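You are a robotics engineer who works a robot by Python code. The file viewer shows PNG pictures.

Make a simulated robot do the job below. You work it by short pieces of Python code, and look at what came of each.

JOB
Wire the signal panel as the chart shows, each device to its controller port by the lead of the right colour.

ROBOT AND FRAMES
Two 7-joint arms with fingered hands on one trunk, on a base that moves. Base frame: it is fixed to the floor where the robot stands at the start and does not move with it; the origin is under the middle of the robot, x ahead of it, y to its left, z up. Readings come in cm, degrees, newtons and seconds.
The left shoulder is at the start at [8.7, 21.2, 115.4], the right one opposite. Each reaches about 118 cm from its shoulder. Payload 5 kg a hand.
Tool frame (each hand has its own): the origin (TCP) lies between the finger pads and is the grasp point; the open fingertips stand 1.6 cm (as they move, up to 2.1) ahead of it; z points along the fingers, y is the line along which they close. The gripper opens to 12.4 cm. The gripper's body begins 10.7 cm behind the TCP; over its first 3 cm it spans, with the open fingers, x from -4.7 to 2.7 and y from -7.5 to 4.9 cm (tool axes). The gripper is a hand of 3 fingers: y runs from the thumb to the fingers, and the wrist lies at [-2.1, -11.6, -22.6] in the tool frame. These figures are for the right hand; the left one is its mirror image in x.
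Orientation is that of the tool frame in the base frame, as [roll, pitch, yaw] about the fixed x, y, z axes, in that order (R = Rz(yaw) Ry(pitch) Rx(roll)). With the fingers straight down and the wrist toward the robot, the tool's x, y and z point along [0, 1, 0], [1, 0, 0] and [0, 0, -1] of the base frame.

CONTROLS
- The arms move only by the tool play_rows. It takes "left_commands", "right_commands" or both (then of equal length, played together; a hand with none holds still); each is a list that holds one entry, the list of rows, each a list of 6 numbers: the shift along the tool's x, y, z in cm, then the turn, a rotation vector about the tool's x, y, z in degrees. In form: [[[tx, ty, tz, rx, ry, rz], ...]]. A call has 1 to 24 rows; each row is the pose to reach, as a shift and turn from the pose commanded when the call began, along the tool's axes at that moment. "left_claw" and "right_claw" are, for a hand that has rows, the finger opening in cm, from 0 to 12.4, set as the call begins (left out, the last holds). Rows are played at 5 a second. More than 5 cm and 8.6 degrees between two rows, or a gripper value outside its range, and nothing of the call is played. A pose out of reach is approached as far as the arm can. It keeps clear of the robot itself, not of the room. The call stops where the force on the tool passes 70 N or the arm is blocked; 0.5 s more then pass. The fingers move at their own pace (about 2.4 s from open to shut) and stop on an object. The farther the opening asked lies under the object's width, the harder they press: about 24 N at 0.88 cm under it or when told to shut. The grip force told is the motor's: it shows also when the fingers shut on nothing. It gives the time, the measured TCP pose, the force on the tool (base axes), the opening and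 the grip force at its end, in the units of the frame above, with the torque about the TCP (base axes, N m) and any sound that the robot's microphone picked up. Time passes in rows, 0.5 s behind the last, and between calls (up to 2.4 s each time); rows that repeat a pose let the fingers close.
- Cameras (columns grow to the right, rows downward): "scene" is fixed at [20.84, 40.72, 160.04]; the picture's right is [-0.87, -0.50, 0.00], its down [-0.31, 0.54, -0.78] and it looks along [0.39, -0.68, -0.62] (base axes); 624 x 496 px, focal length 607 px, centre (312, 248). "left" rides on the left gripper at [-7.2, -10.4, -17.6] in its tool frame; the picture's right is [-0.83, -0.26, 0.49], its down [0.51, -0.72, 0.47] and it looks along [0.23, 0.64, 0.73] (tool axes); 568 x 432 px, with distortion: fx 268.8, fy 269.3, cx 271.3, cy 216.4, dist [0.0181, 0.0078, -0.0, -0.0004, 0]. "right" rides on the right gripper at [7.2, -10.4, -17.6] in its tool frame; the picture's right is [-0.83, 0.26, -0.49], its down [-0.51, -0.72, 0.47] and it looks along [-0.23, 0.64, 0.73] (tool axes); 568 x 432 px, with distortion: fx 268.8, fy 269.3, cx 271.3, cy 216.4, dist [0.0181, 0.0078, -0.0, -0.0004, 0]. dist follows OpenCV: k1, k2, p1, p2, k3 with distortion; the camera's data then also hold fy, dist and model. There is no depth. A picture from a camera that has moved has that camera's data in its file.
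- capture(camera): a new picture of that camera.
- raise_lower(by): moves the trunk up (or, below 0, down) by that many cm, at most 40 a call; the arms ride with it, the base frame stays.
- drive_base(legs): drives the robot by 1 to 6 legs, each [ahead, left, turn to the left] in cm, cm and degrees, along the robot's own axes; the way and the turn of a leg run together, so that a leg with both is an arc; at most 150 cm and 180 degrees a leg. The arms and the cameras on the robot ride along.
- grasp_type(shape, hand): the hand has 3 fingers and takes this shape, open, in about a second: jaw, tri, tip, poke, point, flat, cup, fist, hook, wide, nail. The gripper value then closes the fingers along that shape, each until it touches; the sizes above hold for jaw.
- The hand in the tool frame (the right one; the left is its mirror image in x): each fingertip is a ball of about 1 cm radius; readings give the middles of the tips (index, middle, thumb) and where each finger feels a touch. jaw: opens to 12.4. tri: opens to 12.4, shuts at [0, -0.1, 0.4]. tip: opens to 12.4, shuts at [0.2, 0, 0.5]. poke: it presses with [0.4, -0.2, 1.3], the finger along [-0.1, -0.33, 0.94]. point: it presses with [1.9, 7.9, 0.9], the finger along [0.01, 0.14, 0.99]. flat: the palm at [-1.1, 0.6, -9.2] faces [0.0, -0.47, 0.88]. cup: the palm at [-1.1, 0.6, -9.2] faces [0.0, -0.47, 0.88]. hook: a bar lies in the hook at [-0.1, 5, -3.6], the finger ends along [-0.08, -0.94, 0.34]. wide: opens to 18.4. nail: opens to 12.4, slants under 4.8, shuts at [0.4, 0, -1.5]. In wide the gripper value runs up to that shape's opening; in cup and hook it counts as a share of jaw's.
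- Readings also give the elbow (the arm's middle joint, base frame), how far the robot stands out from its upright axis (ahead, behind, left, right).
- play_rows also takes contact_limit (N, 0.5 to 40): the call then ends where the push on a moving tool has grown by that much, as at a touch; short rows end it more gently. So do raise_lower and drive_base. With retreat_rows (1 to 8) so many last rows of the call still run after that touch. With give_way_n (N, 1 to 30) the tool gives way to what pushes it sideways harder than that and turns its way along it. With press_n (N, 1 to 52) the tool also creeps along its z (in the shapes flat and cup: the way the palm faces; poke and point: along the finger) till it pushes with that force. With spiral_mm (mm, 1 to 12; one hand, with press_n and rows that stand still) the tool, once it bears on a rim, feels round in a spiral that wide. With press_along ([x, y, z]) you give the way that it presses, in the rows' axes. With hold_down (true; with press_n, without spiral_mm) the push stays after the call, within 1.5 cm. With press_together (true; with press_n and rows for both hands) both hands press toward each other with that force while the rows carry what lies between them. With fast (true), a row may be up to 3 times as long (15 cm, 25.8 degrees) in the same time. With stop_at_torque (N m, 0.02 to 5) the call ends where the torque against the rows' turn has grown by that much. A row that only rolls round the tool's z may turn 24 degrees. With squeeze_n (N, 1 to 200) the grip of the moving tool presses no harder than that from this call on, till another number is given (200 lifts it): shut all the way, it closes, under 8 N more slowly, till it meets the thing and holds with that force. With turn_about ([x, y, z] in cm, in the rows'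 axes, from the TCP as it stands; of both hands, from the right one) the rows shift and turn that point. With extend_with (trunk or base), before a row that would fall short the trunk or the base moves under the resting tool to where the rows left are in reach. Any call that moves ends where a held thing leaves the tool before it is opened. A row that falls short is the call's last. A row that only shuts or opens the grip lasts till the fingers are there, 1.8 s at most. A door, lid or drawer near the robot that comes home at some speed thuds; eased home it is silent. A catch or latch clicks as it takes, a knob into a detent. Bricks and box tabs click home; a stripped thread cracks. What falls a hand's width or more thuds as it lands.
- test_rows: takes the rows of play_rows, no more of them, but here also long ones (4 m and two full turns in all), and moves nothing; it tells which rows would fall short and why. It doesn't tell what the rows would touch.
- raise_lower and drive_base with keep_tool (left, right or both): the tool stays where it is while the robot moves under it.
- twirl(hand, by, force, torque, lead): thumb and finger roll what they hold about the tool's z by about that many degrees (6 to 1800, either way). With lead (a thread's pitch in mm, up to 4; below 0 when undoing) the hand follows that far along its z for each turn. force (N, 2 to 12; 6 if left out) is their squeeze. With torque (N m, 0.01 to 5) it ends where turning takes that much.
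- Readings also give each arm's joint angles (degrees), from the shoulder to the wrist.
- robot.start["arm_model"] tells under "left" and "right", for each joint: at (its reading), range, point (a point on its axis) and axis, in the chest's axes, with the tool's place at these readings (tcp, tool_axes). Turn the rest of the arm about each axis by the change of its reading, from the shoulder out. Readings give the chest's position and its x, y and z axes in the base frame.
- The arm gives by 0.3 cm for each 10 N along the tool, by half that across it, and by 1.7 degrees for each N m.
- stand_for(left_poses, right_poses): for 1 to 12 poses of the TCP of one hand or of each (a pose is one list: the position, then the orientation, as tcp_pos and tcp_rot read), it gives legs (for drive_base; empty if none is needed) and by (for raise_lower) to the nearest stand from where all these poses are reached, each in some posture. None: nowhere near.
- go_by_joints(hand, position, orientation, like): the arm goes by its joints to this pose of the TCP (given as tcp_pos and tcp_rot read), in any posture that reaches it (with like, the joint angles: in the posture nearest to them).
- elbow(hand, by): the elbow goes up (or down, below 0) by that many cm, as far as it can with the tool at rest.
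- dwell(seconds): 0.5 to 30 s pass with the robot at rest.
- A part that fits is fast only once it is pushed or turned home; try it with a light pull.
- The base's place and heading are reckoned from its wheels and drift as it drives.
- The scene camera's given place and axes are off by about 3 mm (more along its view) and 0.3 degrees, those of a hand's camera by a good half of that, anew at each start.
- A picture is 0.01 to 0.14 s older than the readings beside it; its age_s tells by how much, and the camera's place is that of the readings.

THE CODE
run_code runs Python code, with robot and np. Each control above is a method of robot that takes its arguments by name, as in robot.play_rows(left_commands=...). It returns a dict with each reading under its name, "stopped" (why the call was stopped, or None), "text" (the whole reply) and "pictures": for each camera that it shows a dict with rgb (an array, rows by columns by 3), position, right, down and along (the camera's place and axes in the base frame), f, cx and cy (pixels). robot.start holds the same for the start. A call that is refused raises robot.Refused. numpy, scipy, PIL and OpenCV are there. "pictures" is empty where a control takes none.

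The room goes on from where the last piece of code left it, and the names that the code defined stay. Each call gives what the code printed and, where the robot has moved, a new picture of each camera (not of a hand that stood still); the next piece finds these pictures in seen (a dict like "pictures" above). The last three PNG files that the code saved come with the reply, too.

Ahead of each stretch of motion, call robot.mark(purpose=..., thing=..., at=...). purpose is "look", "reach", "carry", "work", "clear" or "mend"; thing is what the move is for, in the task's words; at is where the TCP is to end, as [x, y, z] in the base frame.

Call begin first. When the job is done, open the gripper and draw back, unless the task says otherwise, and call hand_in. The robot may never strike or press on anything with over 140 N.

Request:
begin()

```text
The code runs in /workdir/runs/start0.
time_s: 0.0
left_tcp_pos: [83.21, -3.62, 118.32]
left_tcp_rot: [-180.0, 0.0, 90.0]
left_wrist_force: [0.3, -0.6, -0.1]
left_torque: [0.0, 0.0, -0.02]
left_gripper_width: 12.36
left_finger_force: 0.2
left_shape: jaw
left_fingertips: [[-0.87, 7.07, 0.39], [1.63, 7.15, 0.53], [0.01, -7.27, 0.18]]
left_joint angles: [111.5, 7.4, -38.9, 87.5, 33.0, -115.2, 42.9]
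left_elbow: [56.08, 25.04, 108.84]
right_tcp_pos: [39.81, -61.48, 116.43]
right_tcp_rot: [180.0, 0.1, 90.0]
right_wrist_force: [0.0, 0.1, 0.3]
right_torque: [-0.03, -0.01, -0.01]
right_gripper_width: 12.36
right_finger_force: 0.1
right_shape: jaw
right_fingertips: [[0.85, 7.08, 0.4], [-1.64, 7.19, 0.44], [-0.05, -7.18, 0.12]]
right_joint angles: [11.3, 68.5, 77.3, 119.9, 88.6, -110.2, 9.5]
right_elbow: [4.18, -67.14, 101.63]
trunk travel left (down, up): [-34.7, 21.6]
robot x, y, heading: [-0.16, -0.17, -0.2]
stands out: [92.7, 28.5, 33.7, 75.3]
chest position: [6.83, 0.05, 116.4]
chest axes: [[0.8415, 0.0, -0.5403], [0.0, 1.0, 0.0], [0.5403, 0.0, 0.8415]]
at 0 s; pictures: scene, right, left
```

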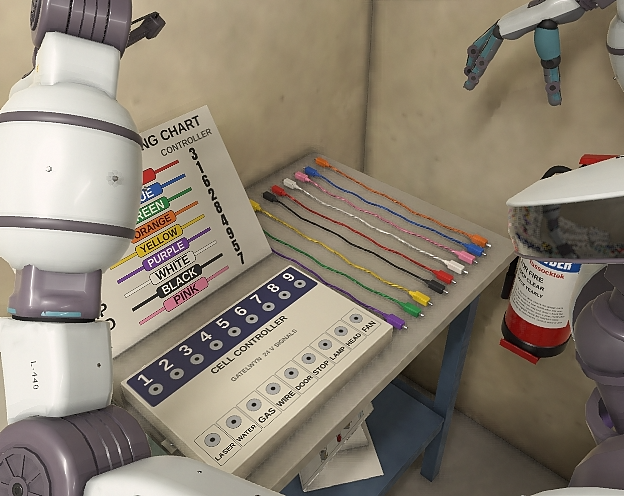

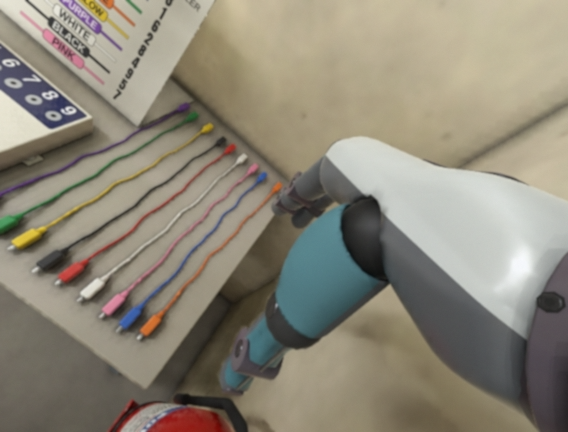

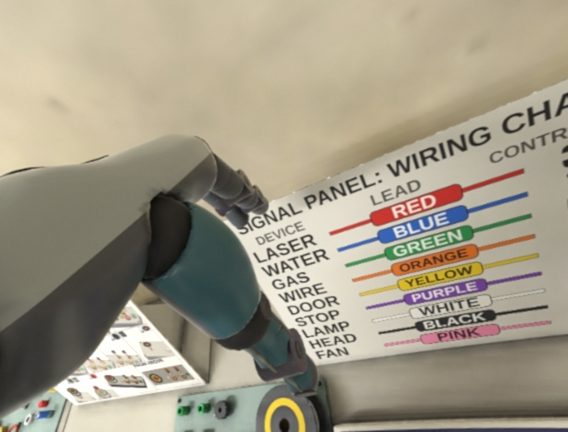

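```python
from PIL import Image
import cv2, json
print(robot.start.keys())
for k,v in robot.start['pictures'].items():
    print(k,{a:b for a,b in v.items() if a!='rgb'})
print(robot.start['arm_model'])
P0=robot.start['pictures']
def save(im,name,scale=1,box=None):
    if isinstance(im,dict): im=im['rgb']
    I=Image.fromarray(np.asarray(im).astype(np.uint8))
    if box: I=I.crop(box)
    I=I.resize((int(I.width*scale),int(I.height*scale)),Image.LANCZOS)
    I.save(name)
save(P0['scene'],'s.png',3,(90,90,520,496))
save(P0['left'],'l.png',3,(200,70,568,432))
save(P0['right'],'r.png',3.5,(0,0,320,400))
```

```text
dict_keys(['stopped', 'text', 'time_s', 'left_tcp_pos', 'left_tcp_rot', 'left_wrist_force', 'left_torque', 'left_gripper_width', 'left_finger_force', 'left_shape', 'left_fingertips', 'left_joint angles', 'left_elbow', 'right_tcp_pos', 'right_tcp_rot', 'right_wrist_force', 'right_torque', 'right_gripper_width', 'right_finger_force', 'right_shape', 'right_fingertips', 'right_joint angles', 'right_elbow', 'trunk travel left (down, up)', 'robot x, y, heading', 'stands out', 'chest position', 'chest axes', 'pictures', 'arm_model'])
scene {'position': array([ 20.84,  40.72, 160.04]), 'right': array([-0.8675, -0.4975,  0.    ]), 'down': array([-0.3107,  0.5417, -0.781 ]), 'along': array([ 0.3885, -0.6775, -0.6245]), 'f': 606.9, 'cx': 312.0, 'cy': 248.0, 'age_s': 0.099}
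right {'position': array([ 29.4 , -54.21, 133.96]), 'right': array([ 0.2618, -0.8297,  0.4929]), 'down': array([-0.7218, -0.5074, -0.4707]), 'along': array([ 0.6407, -0.2325, -0.7317]), 'f': 268.8, 'cx': 271.3, 'cy': 216.4, 'fy': 269.3, 'dist': array([ 0.0181,  0.0078, -0.    , -0.0004,  0.    ]), 'model': 'radial', 'age_s': 0.117}
left {'position': array([ 72.8 , -10.89, 135.63]), 'right': array([-0.2614, -0.8302, -0.4923]), 'down': array([-0.7214,  0.507 , -0.4718]), 'along': array([ 0.6413,  0.2317, -0.7314]), 'f': 268.8, 'cx': 271.3, 'cy': 216.4, 'fy': 269.3, 'dist': array([ 0.0181,  0.0078, -0.    , -0.0004,  0.    ]), 'model': 'radial', 'age_s': 0.094}
{'left': {'at': [111.46, 7.4, -38.87, 87.47, 32.98, -115.17, 42.89], 'range': [[-66.0, 170.0], [-23.0, 147.0], [-147.0, 147.0], [2.0, 144.0], [-164.0, 164.0], [-115.0, 115.0], [-172.0, 172.0]], 'point': [[2.0, 12.79, 0.0], [2.0, 21.17, 0.0], [15.24, 23.02, 5.21], [45.4, 25.1, 20.07], [46.36, 16.96, 32.12], [41.29, -1.54, 55.23], [46.45, -1.54, 53.32]], 'axis': [[0.0, -1.0, 0.0], [-0.3659, 0.0, 0.9306], [-0.9229, -0.1289, -0.3629], [0.323, -0.7721, -0.5473], [0.1687, 0.616, -0.7694], [-0.2359, -0.7327, -0.6383], [-0.9379, -0.0002, 0.3469]], 'slides': [False, False, False, False, False, False, False], 'tcp': [63.22, -3.67, 42.51], 'tool_axes': [[-0.0002, 1.0, 0.0], [0.8415, 0.0002, 0.5403], [0.5403, 0.0001, -0.8415]]}, 'right': {'at': [11.27, 68.52, 77.32, 119.94, 88.64, -110.21, 9.5], 'range': [[-66.0, 170.0], [-23.0, 147.0], [-147.0, 147.0], [2.0, 144.0], [-164.0, 164.0], [-115.0, 115.0], [-172.0, 172.0]], 'point': [[2.0, -12.8, 0.0], [2.0, -21.17, 0.0], [3.03, -34.53, -5.15], [5.56, -66.97, -13.83], [5.81, -68.32, 0.69], [5.72, -63.67, 30.35], [10.88, -63.67, 28.45]], 'axis': [[0.0, -1.0, 0.0], [-0.9807, 0.0, -0.1955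], [0.0716, -0.9306, -0.3591], [-0.9967, -0.0804, 0.0096], [-0.003, 0.1549, 0.9879], [0.0572, -0.9863, 0.1548], [0.9379, 0.0, -0.3468]], 'slides': [False, False, False, False, False, False, False], 'tcp': [27.65, -61.54, 17.63], 'tool_axes': [[0.0, 1.0, 0.0], [0.8415, 0.0, 0.5403], [0.5403, 0.0, -0.8415]]}}
at 0 s; pictures: s.png, l.png, r.png
```

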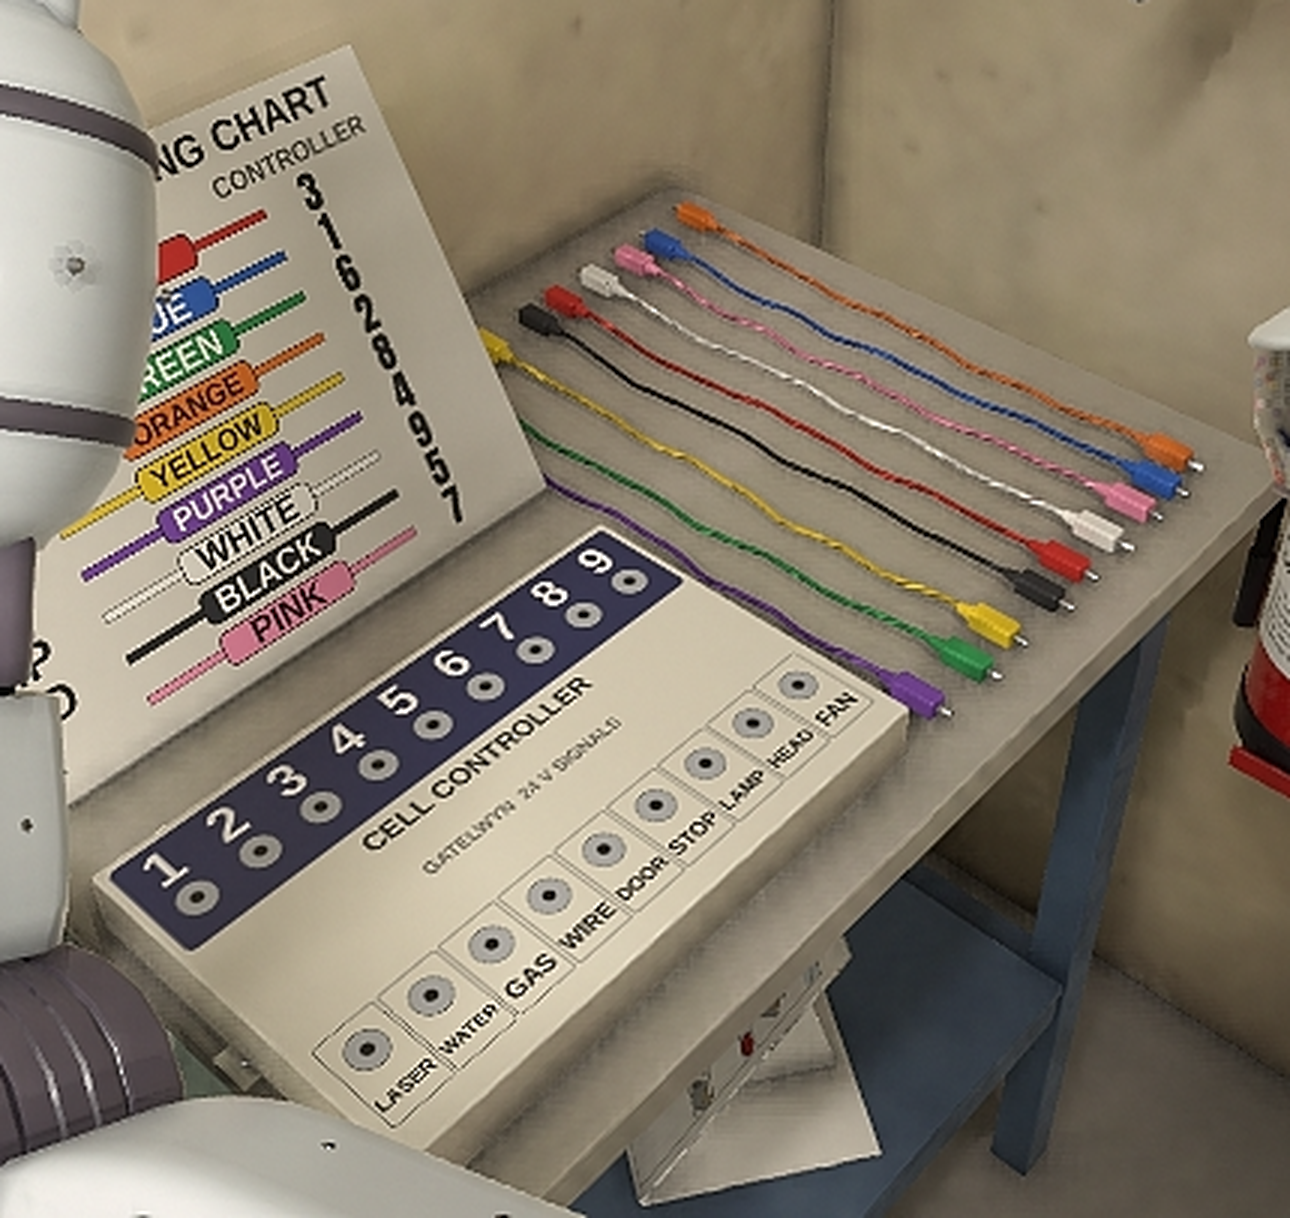

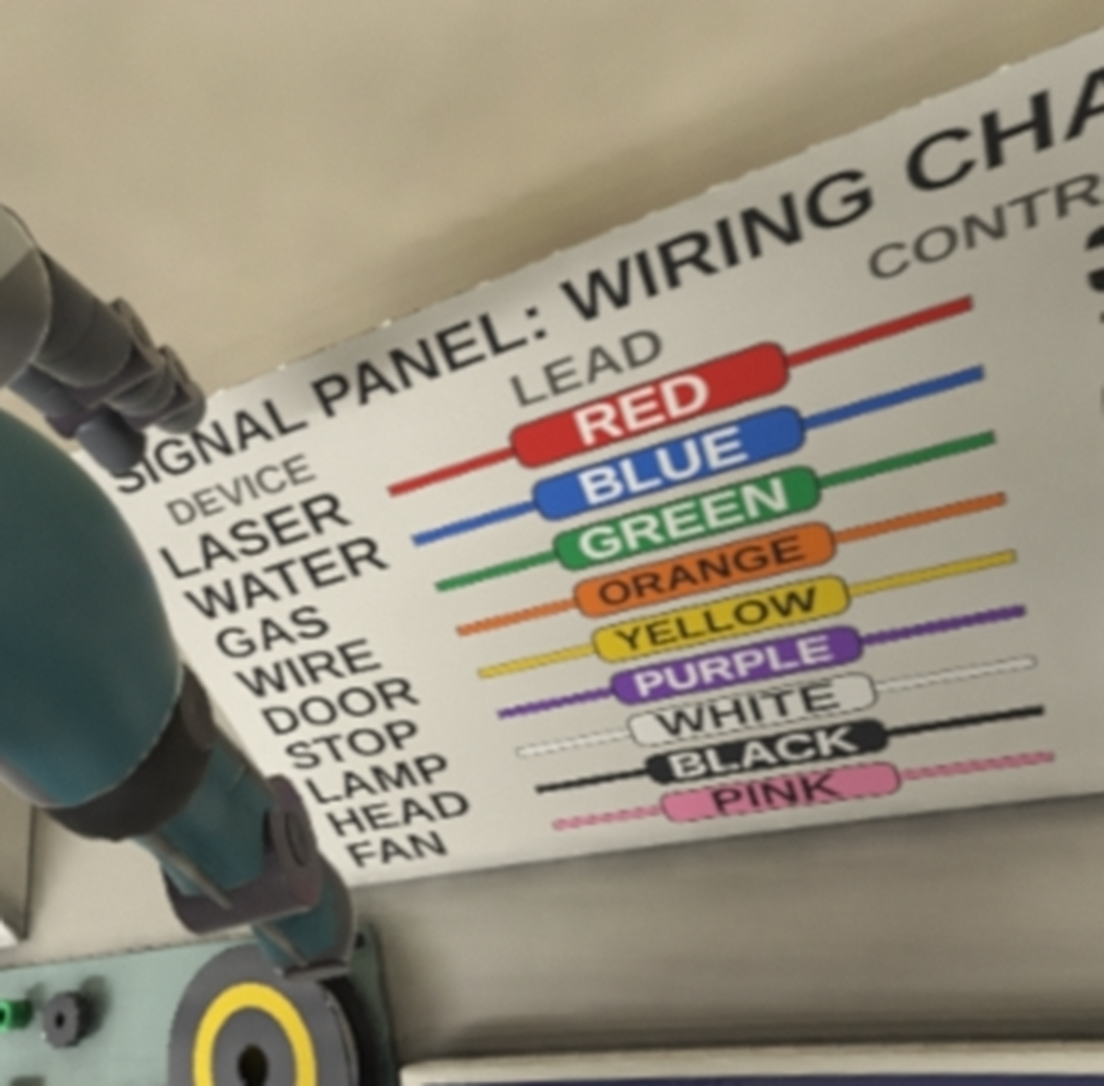

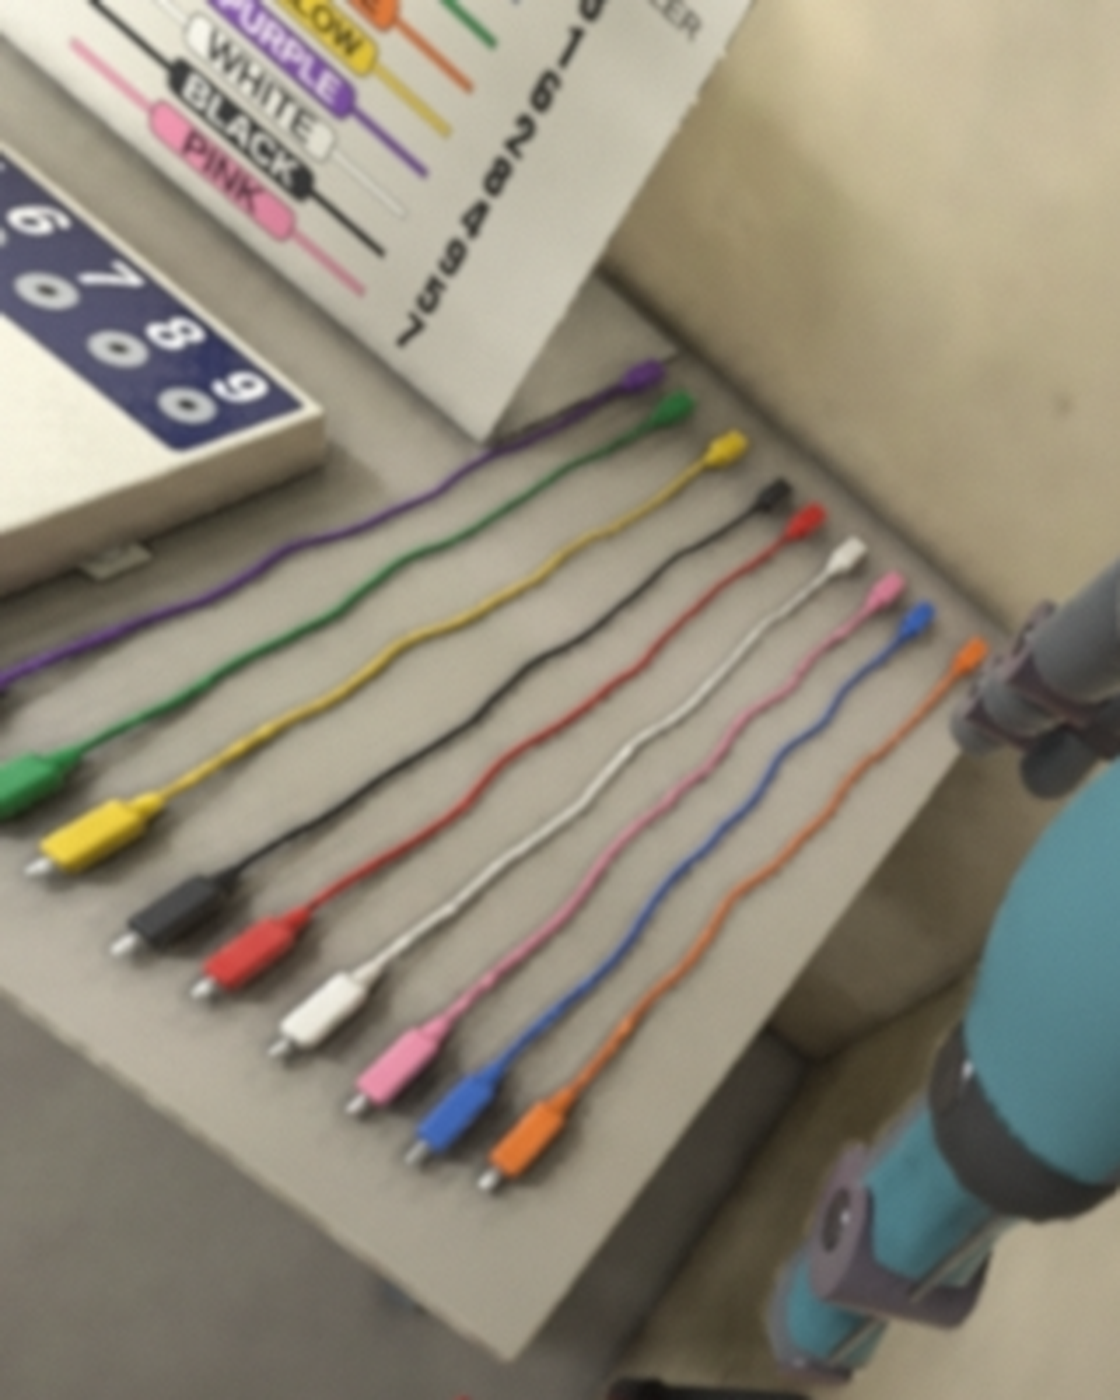

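```python
from scipy.spatial.transform import Rotation as Rot
from scipy.optimize import least_squares
np.set_printoptions(precision=2,suppress=True,linewidth=150)
def ray(c,u,v):
    if 'dist' in c:
        K=np.array([[c['f'],0,c['cx']],[0,c['fy'],c['cy']],[0,0,1]])
        x,y=cv2.undistortPoints(np.array([[[u,v]]],float),K,np.array(c['dist'],float))[0,0]
    else:
        x,y=(u-c['cx'])/c['f'],(v-c['cy'])/c['f']
    d=x*np.array(c['right'])+y*np.array(c['down'])+np.array(c['along'])
    return np.array(c['position'],float),d/np.linalg.norm(d)
def proj(c,p):
    p=np.asarray(p,float); q=p-np.array(c['position'])
    z=q@np.array(c['along']); x=q@np.array(c['right'])/z; y=q@np.array(c['down'])/z
    if 'dist' in c:
        k1,k2,p1,p2,k3=c['dist']; r2=x*x+y*y; g=1+k1*r2+k2*r2*r2+k3*r2**3
        x,y=x*g+2*p1*x*y+p2*(r2+2*x*x), y*g+p1*(r2+2*y*y)+2*p2*x*y
        return np.stack([c['cx']+c['f']*x,c['cy']+c['fy']*y],-1)
    return np.stack([c['cx']+c['f']*x,c['cy']+c['f']*y],-1)
def onz(c,u,v,z):
    o,d=ray(c,u,v); return o+d*(z-o[2])/d[2]
def tri(*obs):
    A=np.zeros((3,3));b=np.zeros(3)
    for c,u,v in obs:
        o,d=ray(c,u,v); M=np.eye(3)-np.outer(d,d); A+=M;b+=M@o
    p=np.linalg.solve(A,b)
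    return p,[np.round(proj(c,p)-[u,v],1) for c,u,v in obs]
S=P0['scene'];Rr=P0['right'];Lc=P0['left']
s=lambda u,v:(S,90+(u+.5)/3-.5,90+(v+.5)/3-.5)
r=lambda u,v:(Rr,(u+.5)/3.5-.5,(v+.5)/3.5-.5)
pairs={'s9':((629,580),(187,405)),'s8':((583,614),(118,349)),'s7':((535,649),(47,290)),'corner':((603,525),(322,412)),
'orN':((1168,453),(527,1137)),'blN':((1153,480),(456,1112)),'piN':((1129,501),(397,1067)),'whN':((1097,529),(322,1012)),'reN':((1060,560),(248,957)),'bkN':((1035,589),(175,910)),'yeN':((991,623),(92,835)),
'orF':((695,216),(969,656)),'blF':((661,243),(918,619)),'piF':((634,260),(886,591)),'whF':((600,281),(847,556)),'reF':((564,299),(806,520)),'bkF':((539,320),(775,497)),'yeF':((491,346),(727,449)),
'chartcorner':((546,489),(485,443))}
for k,(a,b) in pairs.items(): print(k,*tri(s(*a),r(*b)))
```

```text
s9 [ 61.56 -25.82  90.03] [array([-0.2, -0.3]), array([-0.3,  0.3])]
s8 [ 62.39 -22.12  89.99] [array([-0.3, -0.4]), array([-0.3,  0.4])]
s7 [ 63.23 -18.42  90.  ] [array([-0.5, -0.5]), array([-0.5,  0.5])]
corner [ 65.56 -29.43  89.89] [array([-0.4, -0.5]), array([-0.4,  0.5])]
orN [ 39.12 -56.85  86.95] [array([-0.1, -0. ]), array([-0.1,  0.2])]
blN [ 39.02 -53.75  86.84] [array([0.3, 0.1]), array([ 0.2, -0.4])]
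piN [ 39.64 -50.74  87.  ] [array([0.2, 0.1]), array([ 0.2, -0.3])]
whN [ 40.42 -47.04  87.06] [array([0.4, 0.2]), array([ 0.3, -0.5])]
reN [ 41.36 -43.39  86.81] [array([0.9, 0.5]), array([ 0.8, -1.1])]
bkN [ 41.79 -40.13  86.85] [array([0.5, 0.3]), array([ 0.5, -0.7])]
yeN [ 43.   -35.98  86.95] [array([0.2, 0.1]), array([ 0.2, -0.2])]
orF [ 80.5  -67.84  86.81] [array([0.3, 0.5]), array([ 0.3, -0.4])]
blF [ 80.89 -63.17  86.74] [array([0.2, 0.4]), array([ 0.2, -0.3])]
piF [ 81.52 -60.13  86.71] [array([0.1, 0.2]), array([ 0.1, -0.2])]
whF [ 82.3  -56.42  86.7 ] [array([-0., -0.]), array([-0.,  0.])]
reF [ 83.   -52.64  86.93] [array([0.2, 0.3]), array([ 0.2, -0.3])]
bkF [ 83.49 -49.93  86.59] [array([-0., -0.]), array([-0., -0.])]
yeF [ 84.62 -45.35  86.77] [array([-0.2, -0.4]), array([-0.3,  0.3])]
chartcorner [ 72.92 -34.23  86.37] [array([-0.6, -0.8]), array([-0.6,  0.7])]
at 0 s; pictures: none, as the robot has not moved
```

```python
ctl_px=[(197,897),(260,850),(320,806),(378,764),(432,724),(485,686),(535,649),(583,614),(629,580)]
dev_px=[(367,1049),(431,995),(491,944),(549,895),(604,849),(656,805),(705,763),(752,723),(798,685)]
ctl=np.array([onz(*s(*p),90.0) for p in ctl_px]);dev=np.array([onz(*s(*p),90.0) for p in dev_px])
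print(ctl,np.linalg.norm(np.diff(ctl,axis=0),axis=1));print(dev,np.linalg.norm(np.diff(dev,axis=0),axis=1))
print(np.linalg.norm(ctl-dev,axis=1), np.degrees(np.arctan2(*(ctl-dev).mean(0)[[1,0]])))
def ortho(c,z,x0,x1,y0,y1,ppc=12):
    xs=np.arange(x1,x0,-1/ppc);ys=np.arange(y1,y0,-1/ppc)
    X,Y=np.meshgrid(xs,ys,indexing='ij')
    uv=proj(c,np.stack([X,Y,np.full_like(X,z)],-1)).astype(np.float32)
    im=cv2.remap(np.asarray(c['rgb']),uv[...,0],uv[...,1],cv2.INTER_CUBIC)
    return im
def grid(im,x0,x1,y0,y1,ppc,step=10):
    im=im.copy()
    for x in np.arange(np.ceil(x0/step)*step,x1,step):
        r_=int((x1-x)*ppc); cv2.line(im,(0,r_),(im.shape[1],r_),(0,255,255),1); cv2.putText(im,'%g'%x,(2,r_-2),0,.45,(255,0,0),1)
    for y in np.arange(np.ceil(y0/step)*step,y1,step):
        c_=int((y1-y)*ppc); cv2.line(im,(c_,0),(c_,im.shape[0]),(0,255,255),1); cv2.putText(im,'%g'%y,(c_+2,12),0,.45,(255,0,0),1)
    return im
b=(25,100,-80,30)
save(grid(ortho(S,86.8,*b,12),*b,12),'o1.png')
b=(25,100,-80,-10)
save(grid(ortho(Rr,86.8,*b,16),*b,16),'o2.png')
b=(50,115,-30,70)
save(grid(ortho(Lc,86.8,*b,12),*b,12),'o3.png')
print('chart top', onz(*s(349,44),110), tri(s(349,44),r(750,0)))
```

```text
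[[ 67.83   3.89  90.  ]
 [ 67.07   0.17  90.  ]
 [ 66.29  -3.53  90.  ]
 [ 65.47  -7.24  90.  ]
 [ 64.7  -10.92  90.  ]
 [ 63.86 -14.62  90.  ]
 [ 63.09 -18.35  90.  ]
 [ 62.28 -22.06  90.  ]
 [ 61.5  -25.8   90.  ]] [3.8  3.78 3.81 3.76 3.8  3.81 3.79 3.82]
[[ 55.71   6.55  90.  ]
 [ 54.9    2.85  90.  ]
 [ 54.12  -0.83  90.  ]
 [ 53.31  -4.57  90.  ]
 [ 52.49  -8.27  90.  ]
 [ 51.69 -11.97  90.  ]
 [ 50.92 -15.66  90.  ]
 [ 50.13 -19.36  90.  ]
 [ 49.29 -23.07  90.  ]] [3.79 3.76 3.82 3.79 3.79 3.77 3.78 3.81]
[12.41 12.46 12.46 12.44 12.5  12.46 12.46 12.45 12.51] -12.422113597993095
chart top [ 90.68 -41.1  110.  ] (array([ 87.23, -37.27, 111.63]), [array([1.2, 4. ]), array([ 2.5, -3.6])])
at 0 s; pictures: o1.png, o2.png, o3.png
```

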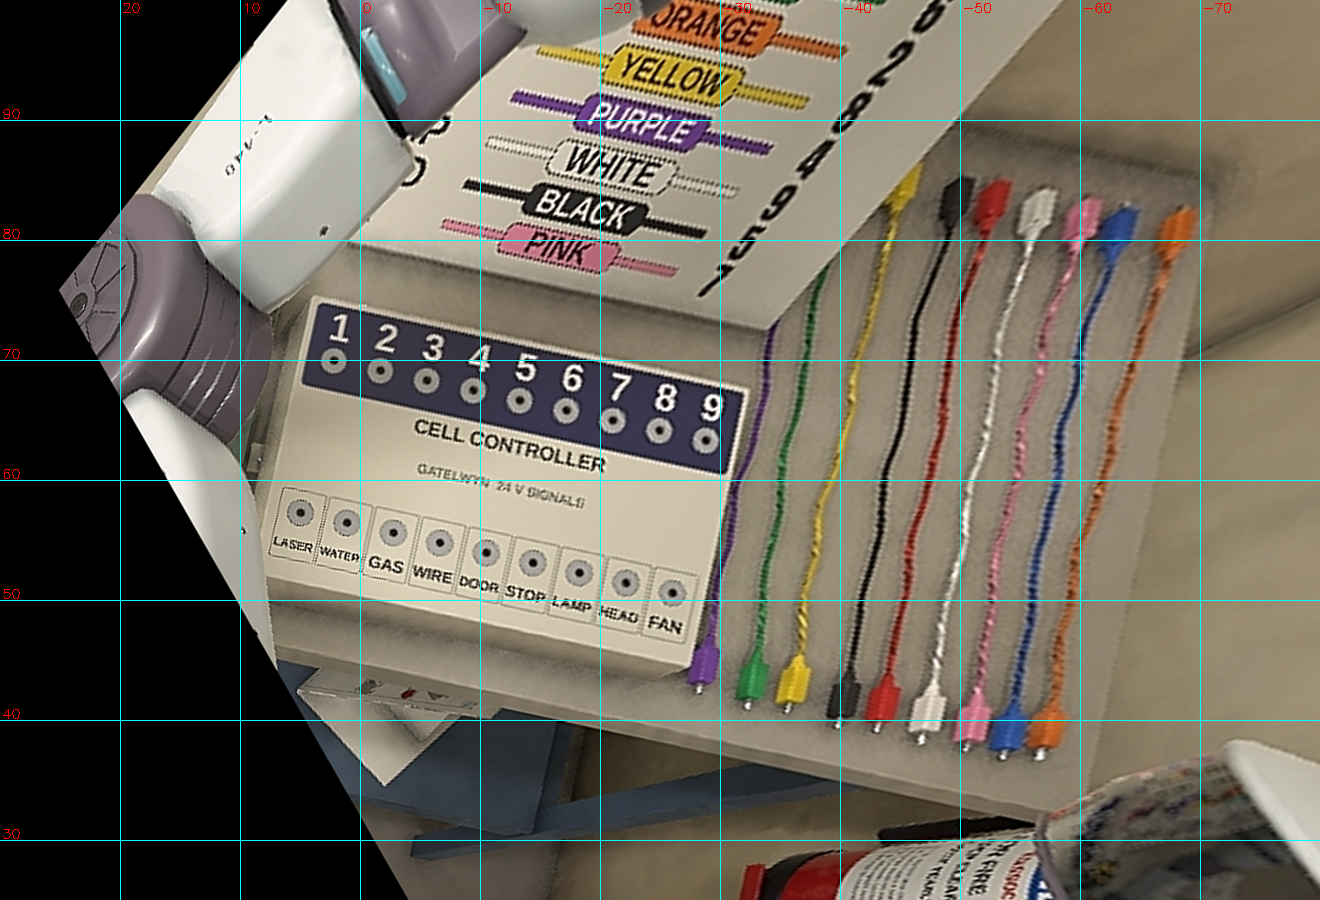

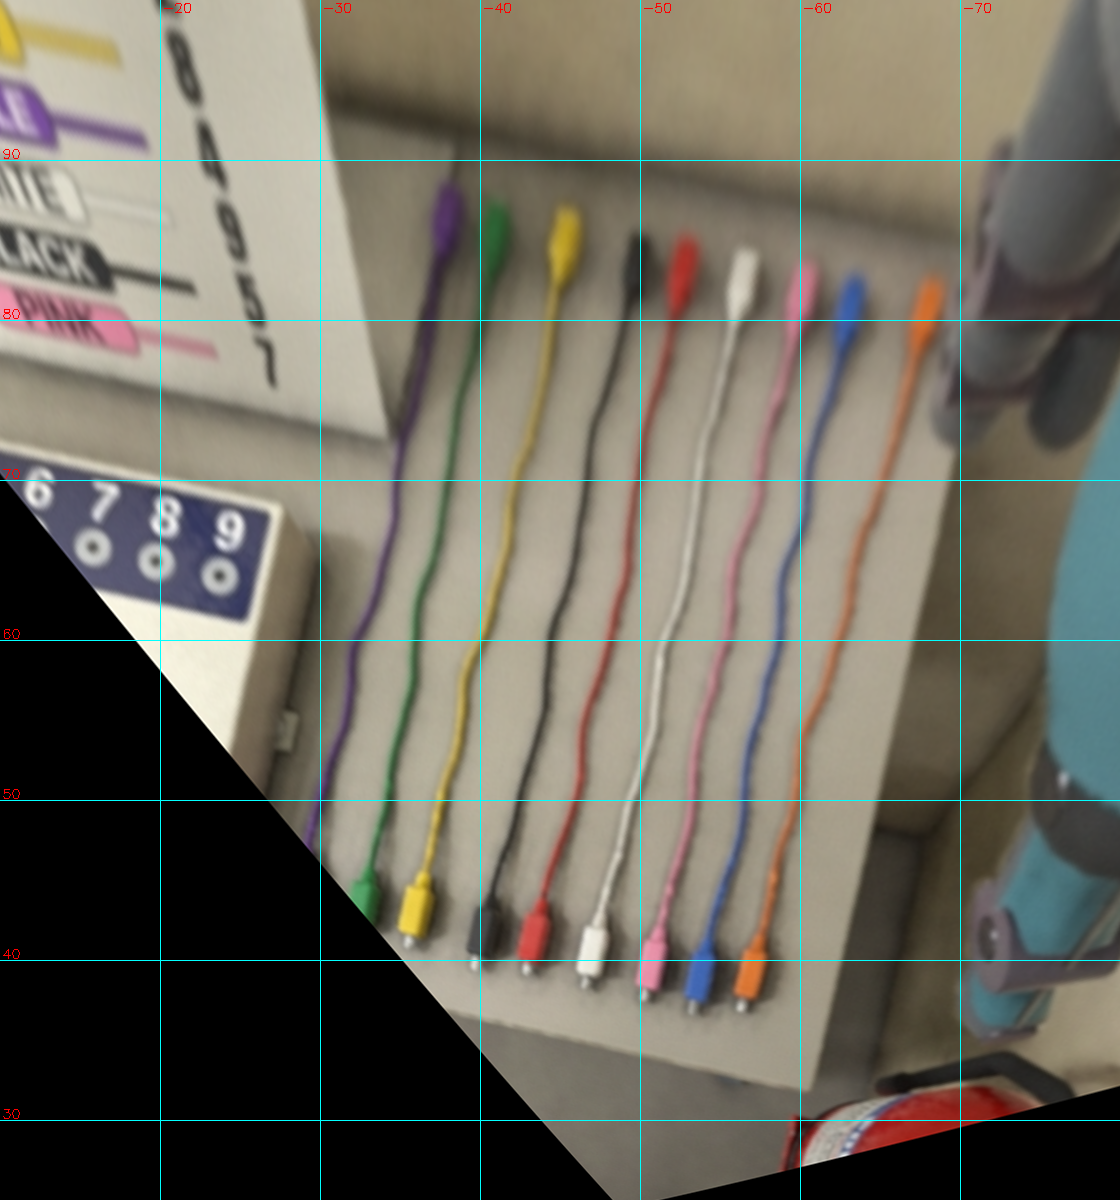

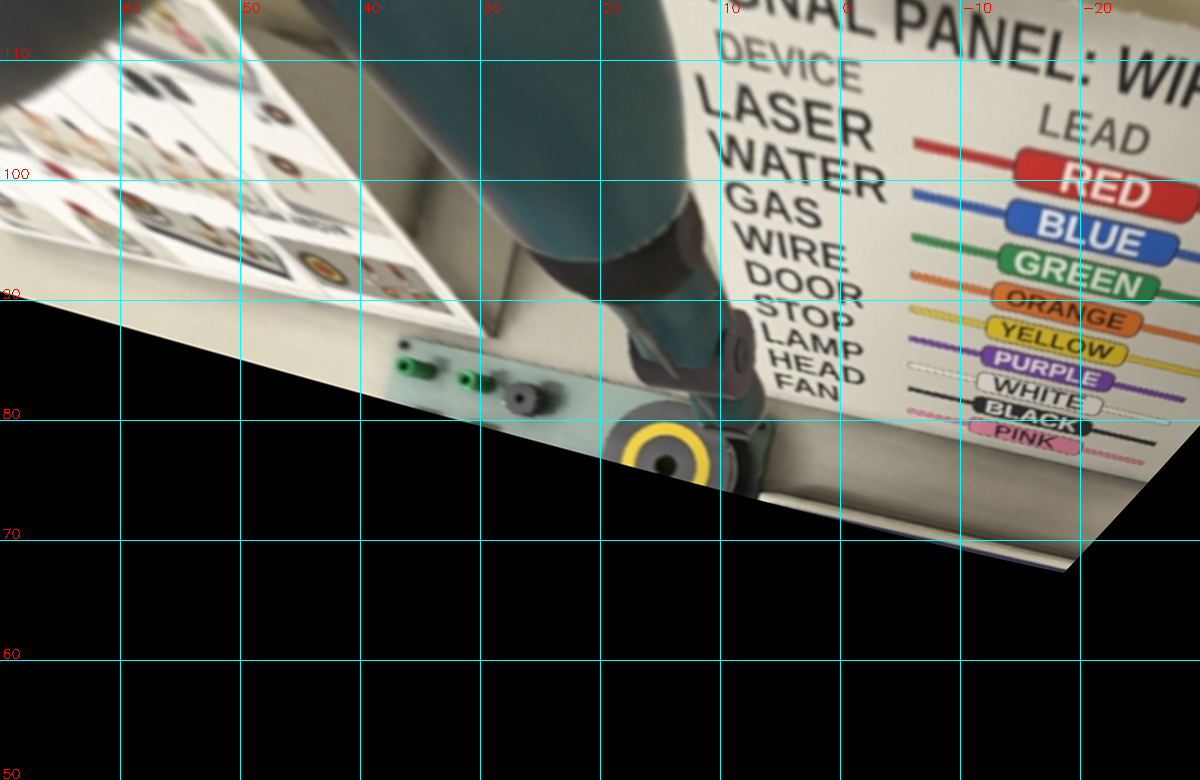

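```python
save(S,'a.png',10,(380,230,500,335))
save(S,'b.png',6,(440,0,624,170))
save(Rr,'c.png',9,(0,215,170,350))
TH=np.radians(-12.2)
U=np.array([np.cos(TH),np.sin(TH),0]);V=np.array([-np.sin(TH),np.cos(TH),0]);Z=np.array([0,0,1.])
RT=np.stack([U,V,Z],1)
W=lambda u,v,z:RT@np.array([u,v,z],float)
T=lambda p:np.asarray(p)@RT
print(T(ctl),T(dev))
print('corner fr',T(tri(s(1272,450),r(510,1360))[0]),tri(s(1272,450),r(510,1360))[1])
print('back right',T(onz(*s(672,186),86.2)),T(onz(*s(470,297),86.2)),T(onz(*r(1020,628),86.2)),T(onz(*r(600,275),86.2)))
print('floor', T(onz(*r(815,1060),0)), T(onz(*r(930,1005),0)),T(onz(*r(770,1025),0)),T(onz(*s(1090,950),0)),T(onz(*s(1289,1075),0)))
print('leg', T(onz(*s(1020,1175),0)))
print('ext',tri((S,545,255),(Rr,180,425)),tri((S,600,158),(Rr,170,400)))
```

```text
[[ 65.48  18.14  90.  ]
 [ 65.52  14.34  90.  ]
 [ 65.53  10.56  90.  ]
 [ 65.52   6.75  90.  ]
 [ 65.55   3.    90.  ]
 [ 65.51  -0.8   90.  ]
 [ 65.54  -4.61  90.  ]
 [ 65.54  -8.4   90.  ]
 [ 65.56 -12.22  90.  ]] [[ 53.07  18.18  90.  ]
 [ 53.06  14.39  90.  ]
 [ 53.07  10.62  90.  ]
 [ 53.07   6.8   90.  ]
 [ 53.05   3.01  90.  ]
 [ 53.05  -0.78  90.  ]
 [ 53.08  -4.55  90.  ]
 [ 53.09  -8.33  90.  ]
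 [ 53.05 -12.13  90.  ]]
corner fr [ 44.6  -52.2   87.03] [array([3.7, 1.1]), array([ 2.5, -6. ])]
back right [ 98.39 -52.51  86.2 ] [ 98.54 -30.29  86.2 ] [100.06 -51.14  86.2 ] [ 98.29 -10.14  86.2 ]
floor [ 99.59 -73.47   0.  ] [119.09 -84.61   0.  ] [ 99.43 -64.91   0.  ] [ 58.38 -74.56   0.  ] [ 35.6  -74.85   0.  ]
leg [ 49.51 -47.79   0.  ]
ext (array([ 28.5 , -69.22,  79.19]), [array([-5.1, -1.3]), array([-2.8,  8.5])]) (array([ 26.86, -59.57, 108.89]), [array([-22.8,  -6.5]), array([-30.7,  68.5])])
at 0 s; pictures: a.png, b.png, c.png
```

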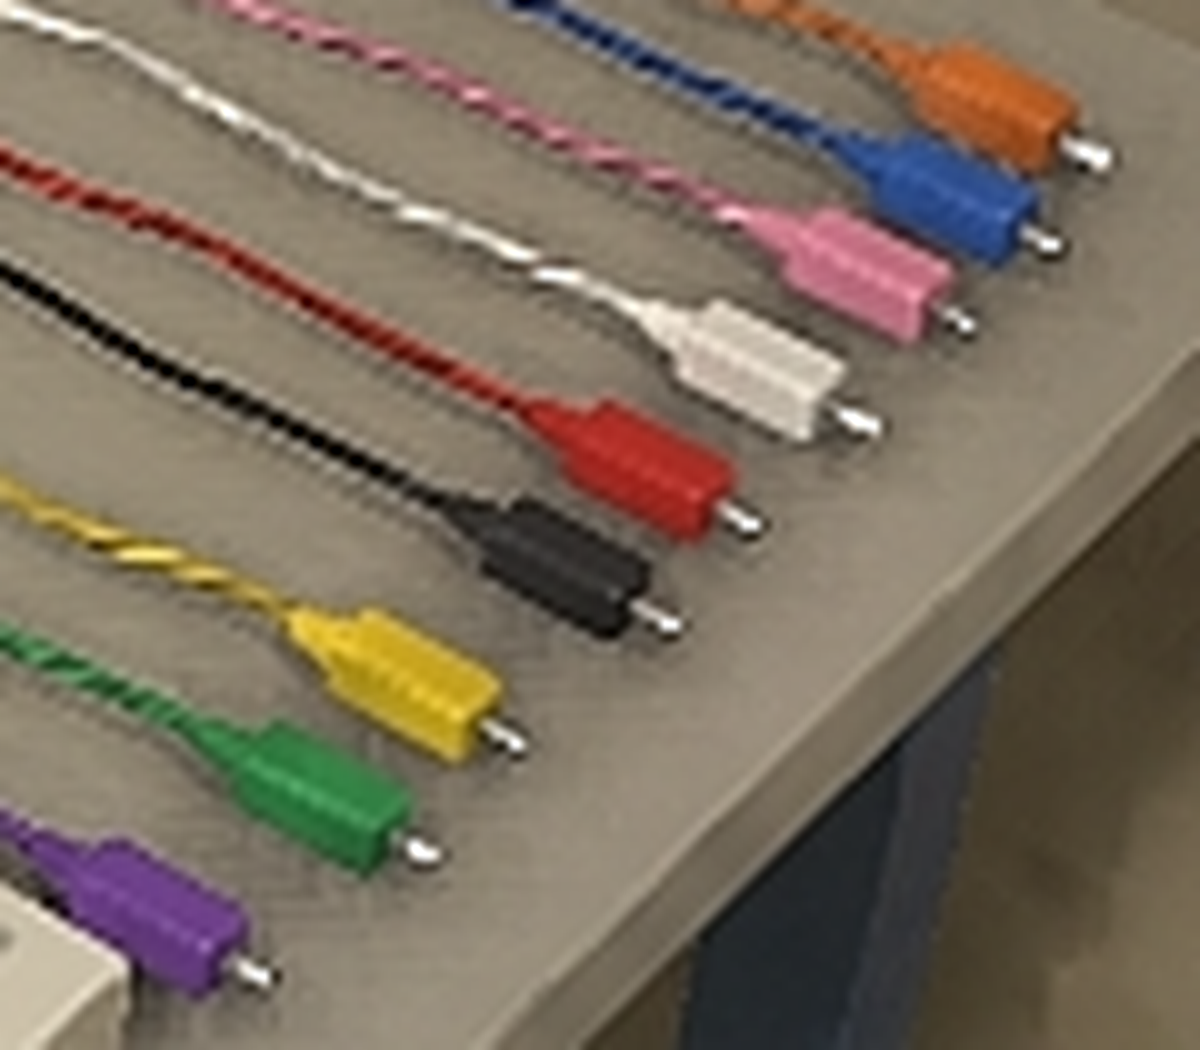

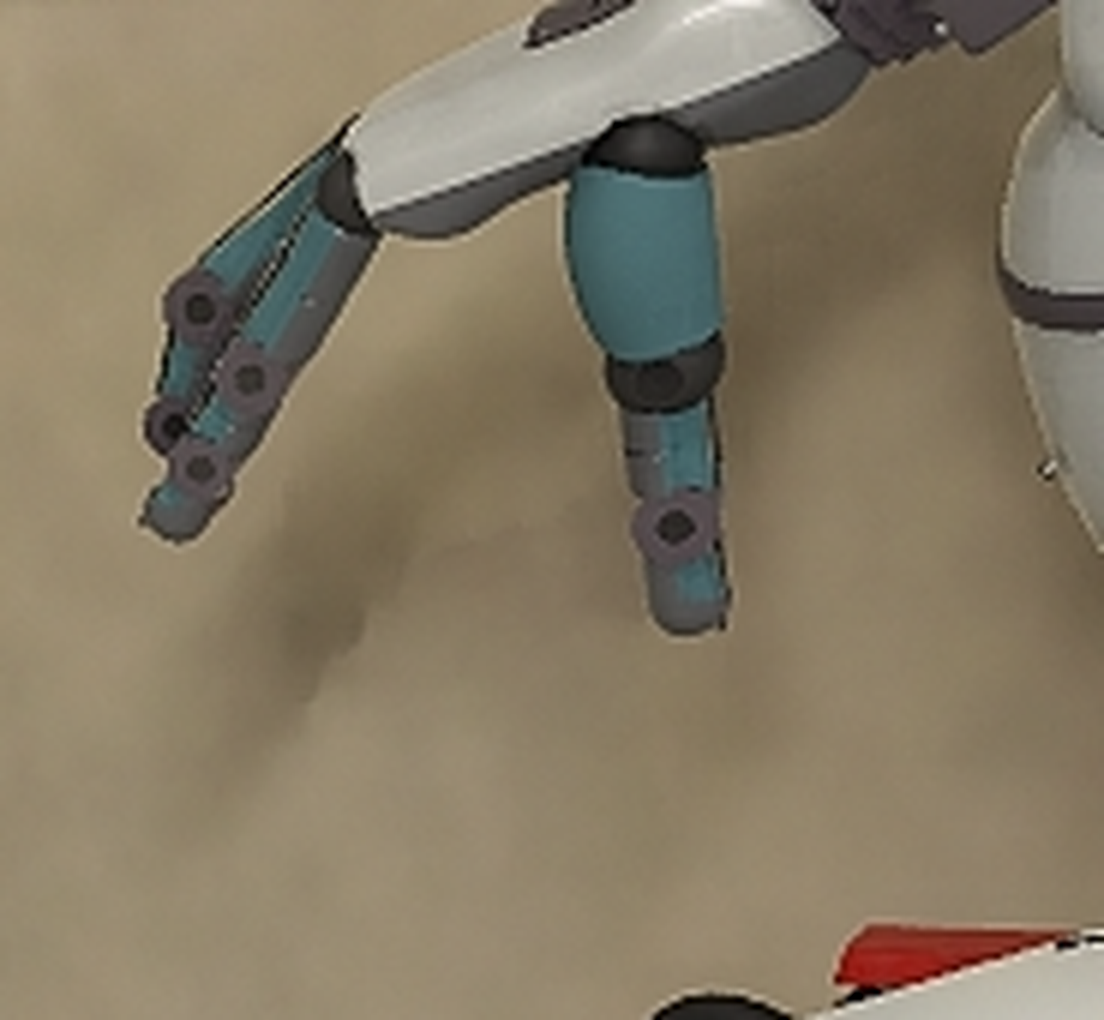

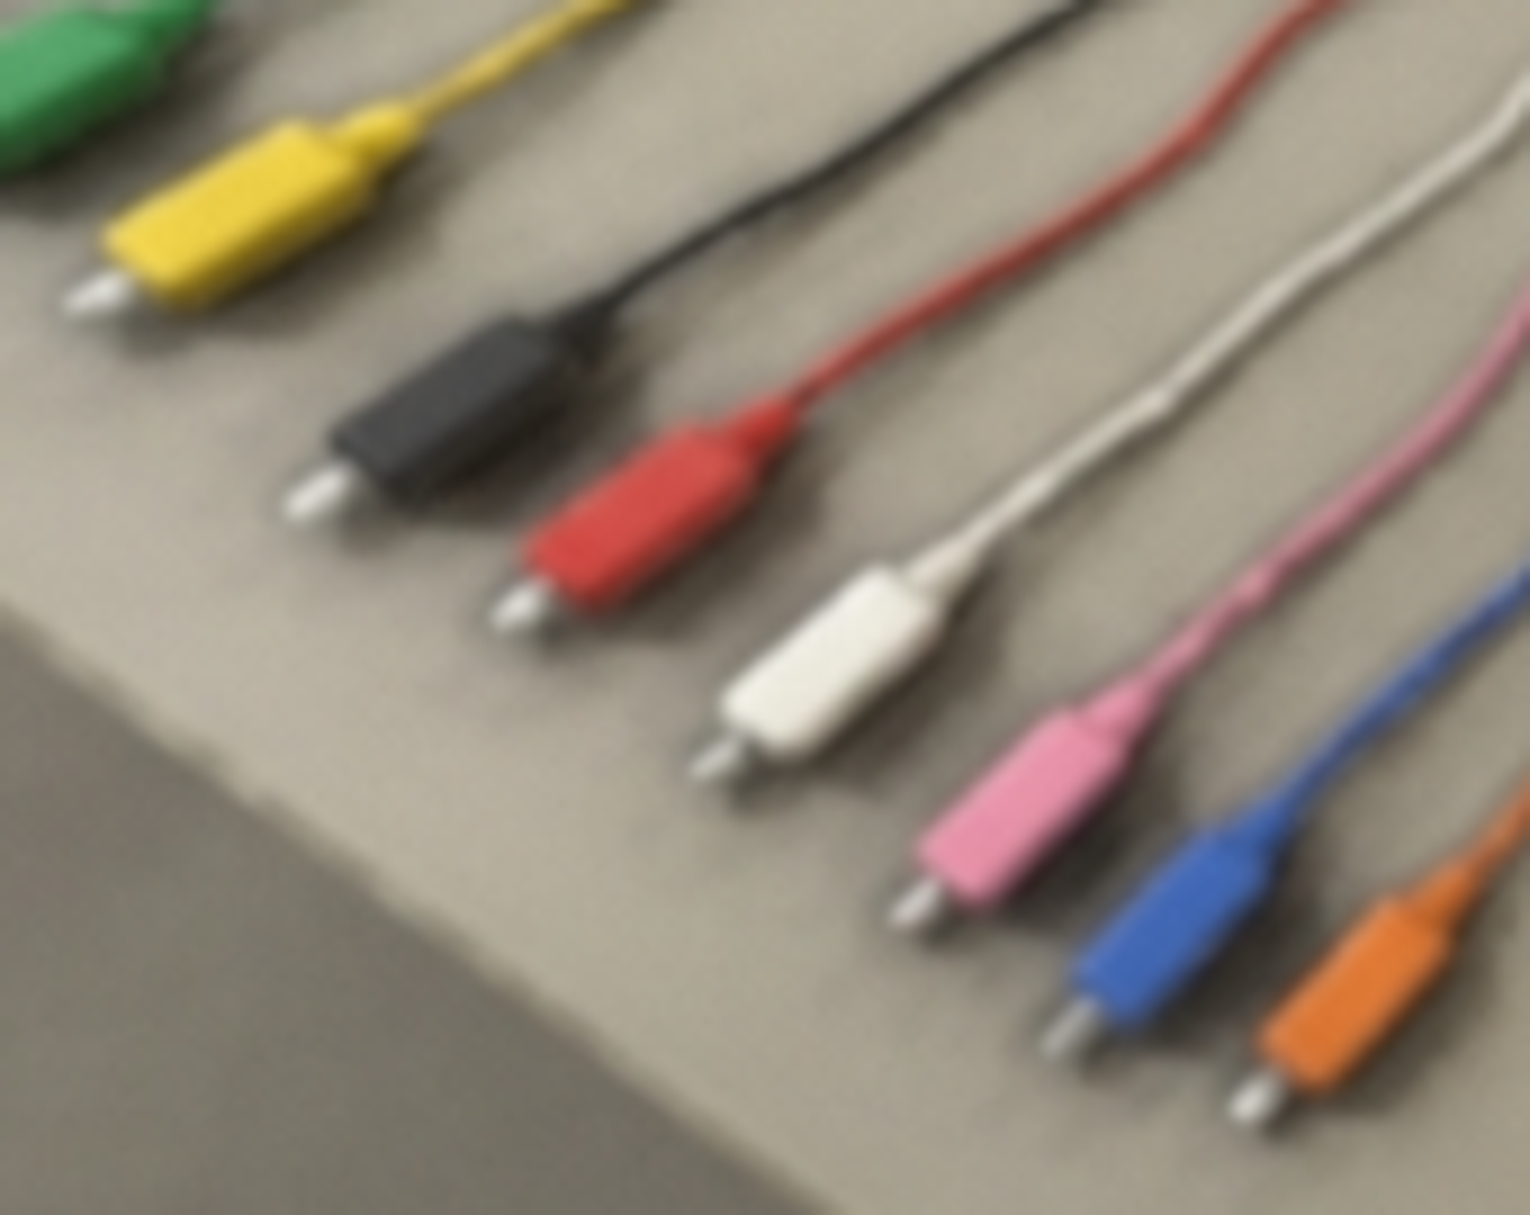

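```python
sa=lambda u,v:np.array([380+(u+.5)/10-.5,230+(v+.5)/10-.5])
rc=lambda u,v:np.array([0+(u+.5)/9-.5,215+(v+.5)/9-.5])
# plug frame: a along pin, l lateral(+v side), z up
def fitplug(obsS,obsR,c0):
    def res(x):
        c=x[:3];yaw=x[3];L,Wd,H,pl=x[4:8]
        a=-np.cos(yaw)*U-np.sin(yaw)*V; l=np.cross(a,Z)
        def P(k):
            if k=='tip': return c+a*(L/2+pl)
            return c+a*k[0]*L/2+l*k[1]*Wd/2+Z*k[2]*H/2
        o=[proj(S,P(k))-sa(*p) for k,p in obsS]+[proj(Rr,P(k))-rc(*p)-x[8:10] for k,p in obsR]
        return np.concatenate(o+[x[8:10]*0.7])
    f=least_squares(res,np.r_[c0,0,3,1.3,1.3,1.2,0,0]);return f.x,np.abs(f.fun).max()
x,e=fitplug([((-1,-1,1),(368,606)),((1,-1,1),(503,683)),((1,1,-1),(455,765)),((-1,1,-1),(322,683)),('tip',(526,747))],
 [((-1,1,1),(298,118)),((1,1,1),(102,240)),((1,-1,1),(165,285)),((1,-1,-1),(190,308)),((-1,-1,-1),(385,180)),('tip',(68,308))],[43,-36,87]);print(x,e,T(x[:3]))
x,e=fitplug([((-1,-1,1),(716,298)),((1,-1,1),(846,370)),((1,1,-1),(805,445)),((-1,1,-1),(672,365)),('tip',(882,428))],
 [((-1,1,1),(885,565)),((1,1,1),(720,710)),((1,-1,1),(790,758)),((-1,-1,-1),(950,620)),('tip',(695,778))],[40,-47,87]);print(x,e,T(x[:3]))
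x,e=fitplug([((-1,-1,1),(607,398)),((1,-1,1),(740,472)),((1,1,-1),(693,548)),((-1,1,-1),(560,468)),('tip',(762,528))],
 [((-1,1,1),(700,422)),((1,1,1),(520,556)),((1,-1,1),(590,607)),((-1,-1,-1),(765,480)),('tip',(497,628))],[41,-43,87]);print(x,e,T(x[:3]))
```

```text
[ 42.93 -36.02  86.84   0.     2.89   1.24   0.95   0.94  -0.51   1.02] 0.8366916421048516 [ 49.58 -26.14  86.84]
[ 40.45 -47.11  86.92  -0.     2.96   1.29   0.81   0.95  -0.12   0.38] 0.8937642018513372 [ 49.49 -37.5   86.92]
[ 41.26 -43.45  86.85  -0.01   2.94   1.27   0.86   0.88  -0.17   0.47] 0.6392784285051261 [ 49.51 -33.75  86.85]
at 0 s; pictures: none, as the robot has not moved
```

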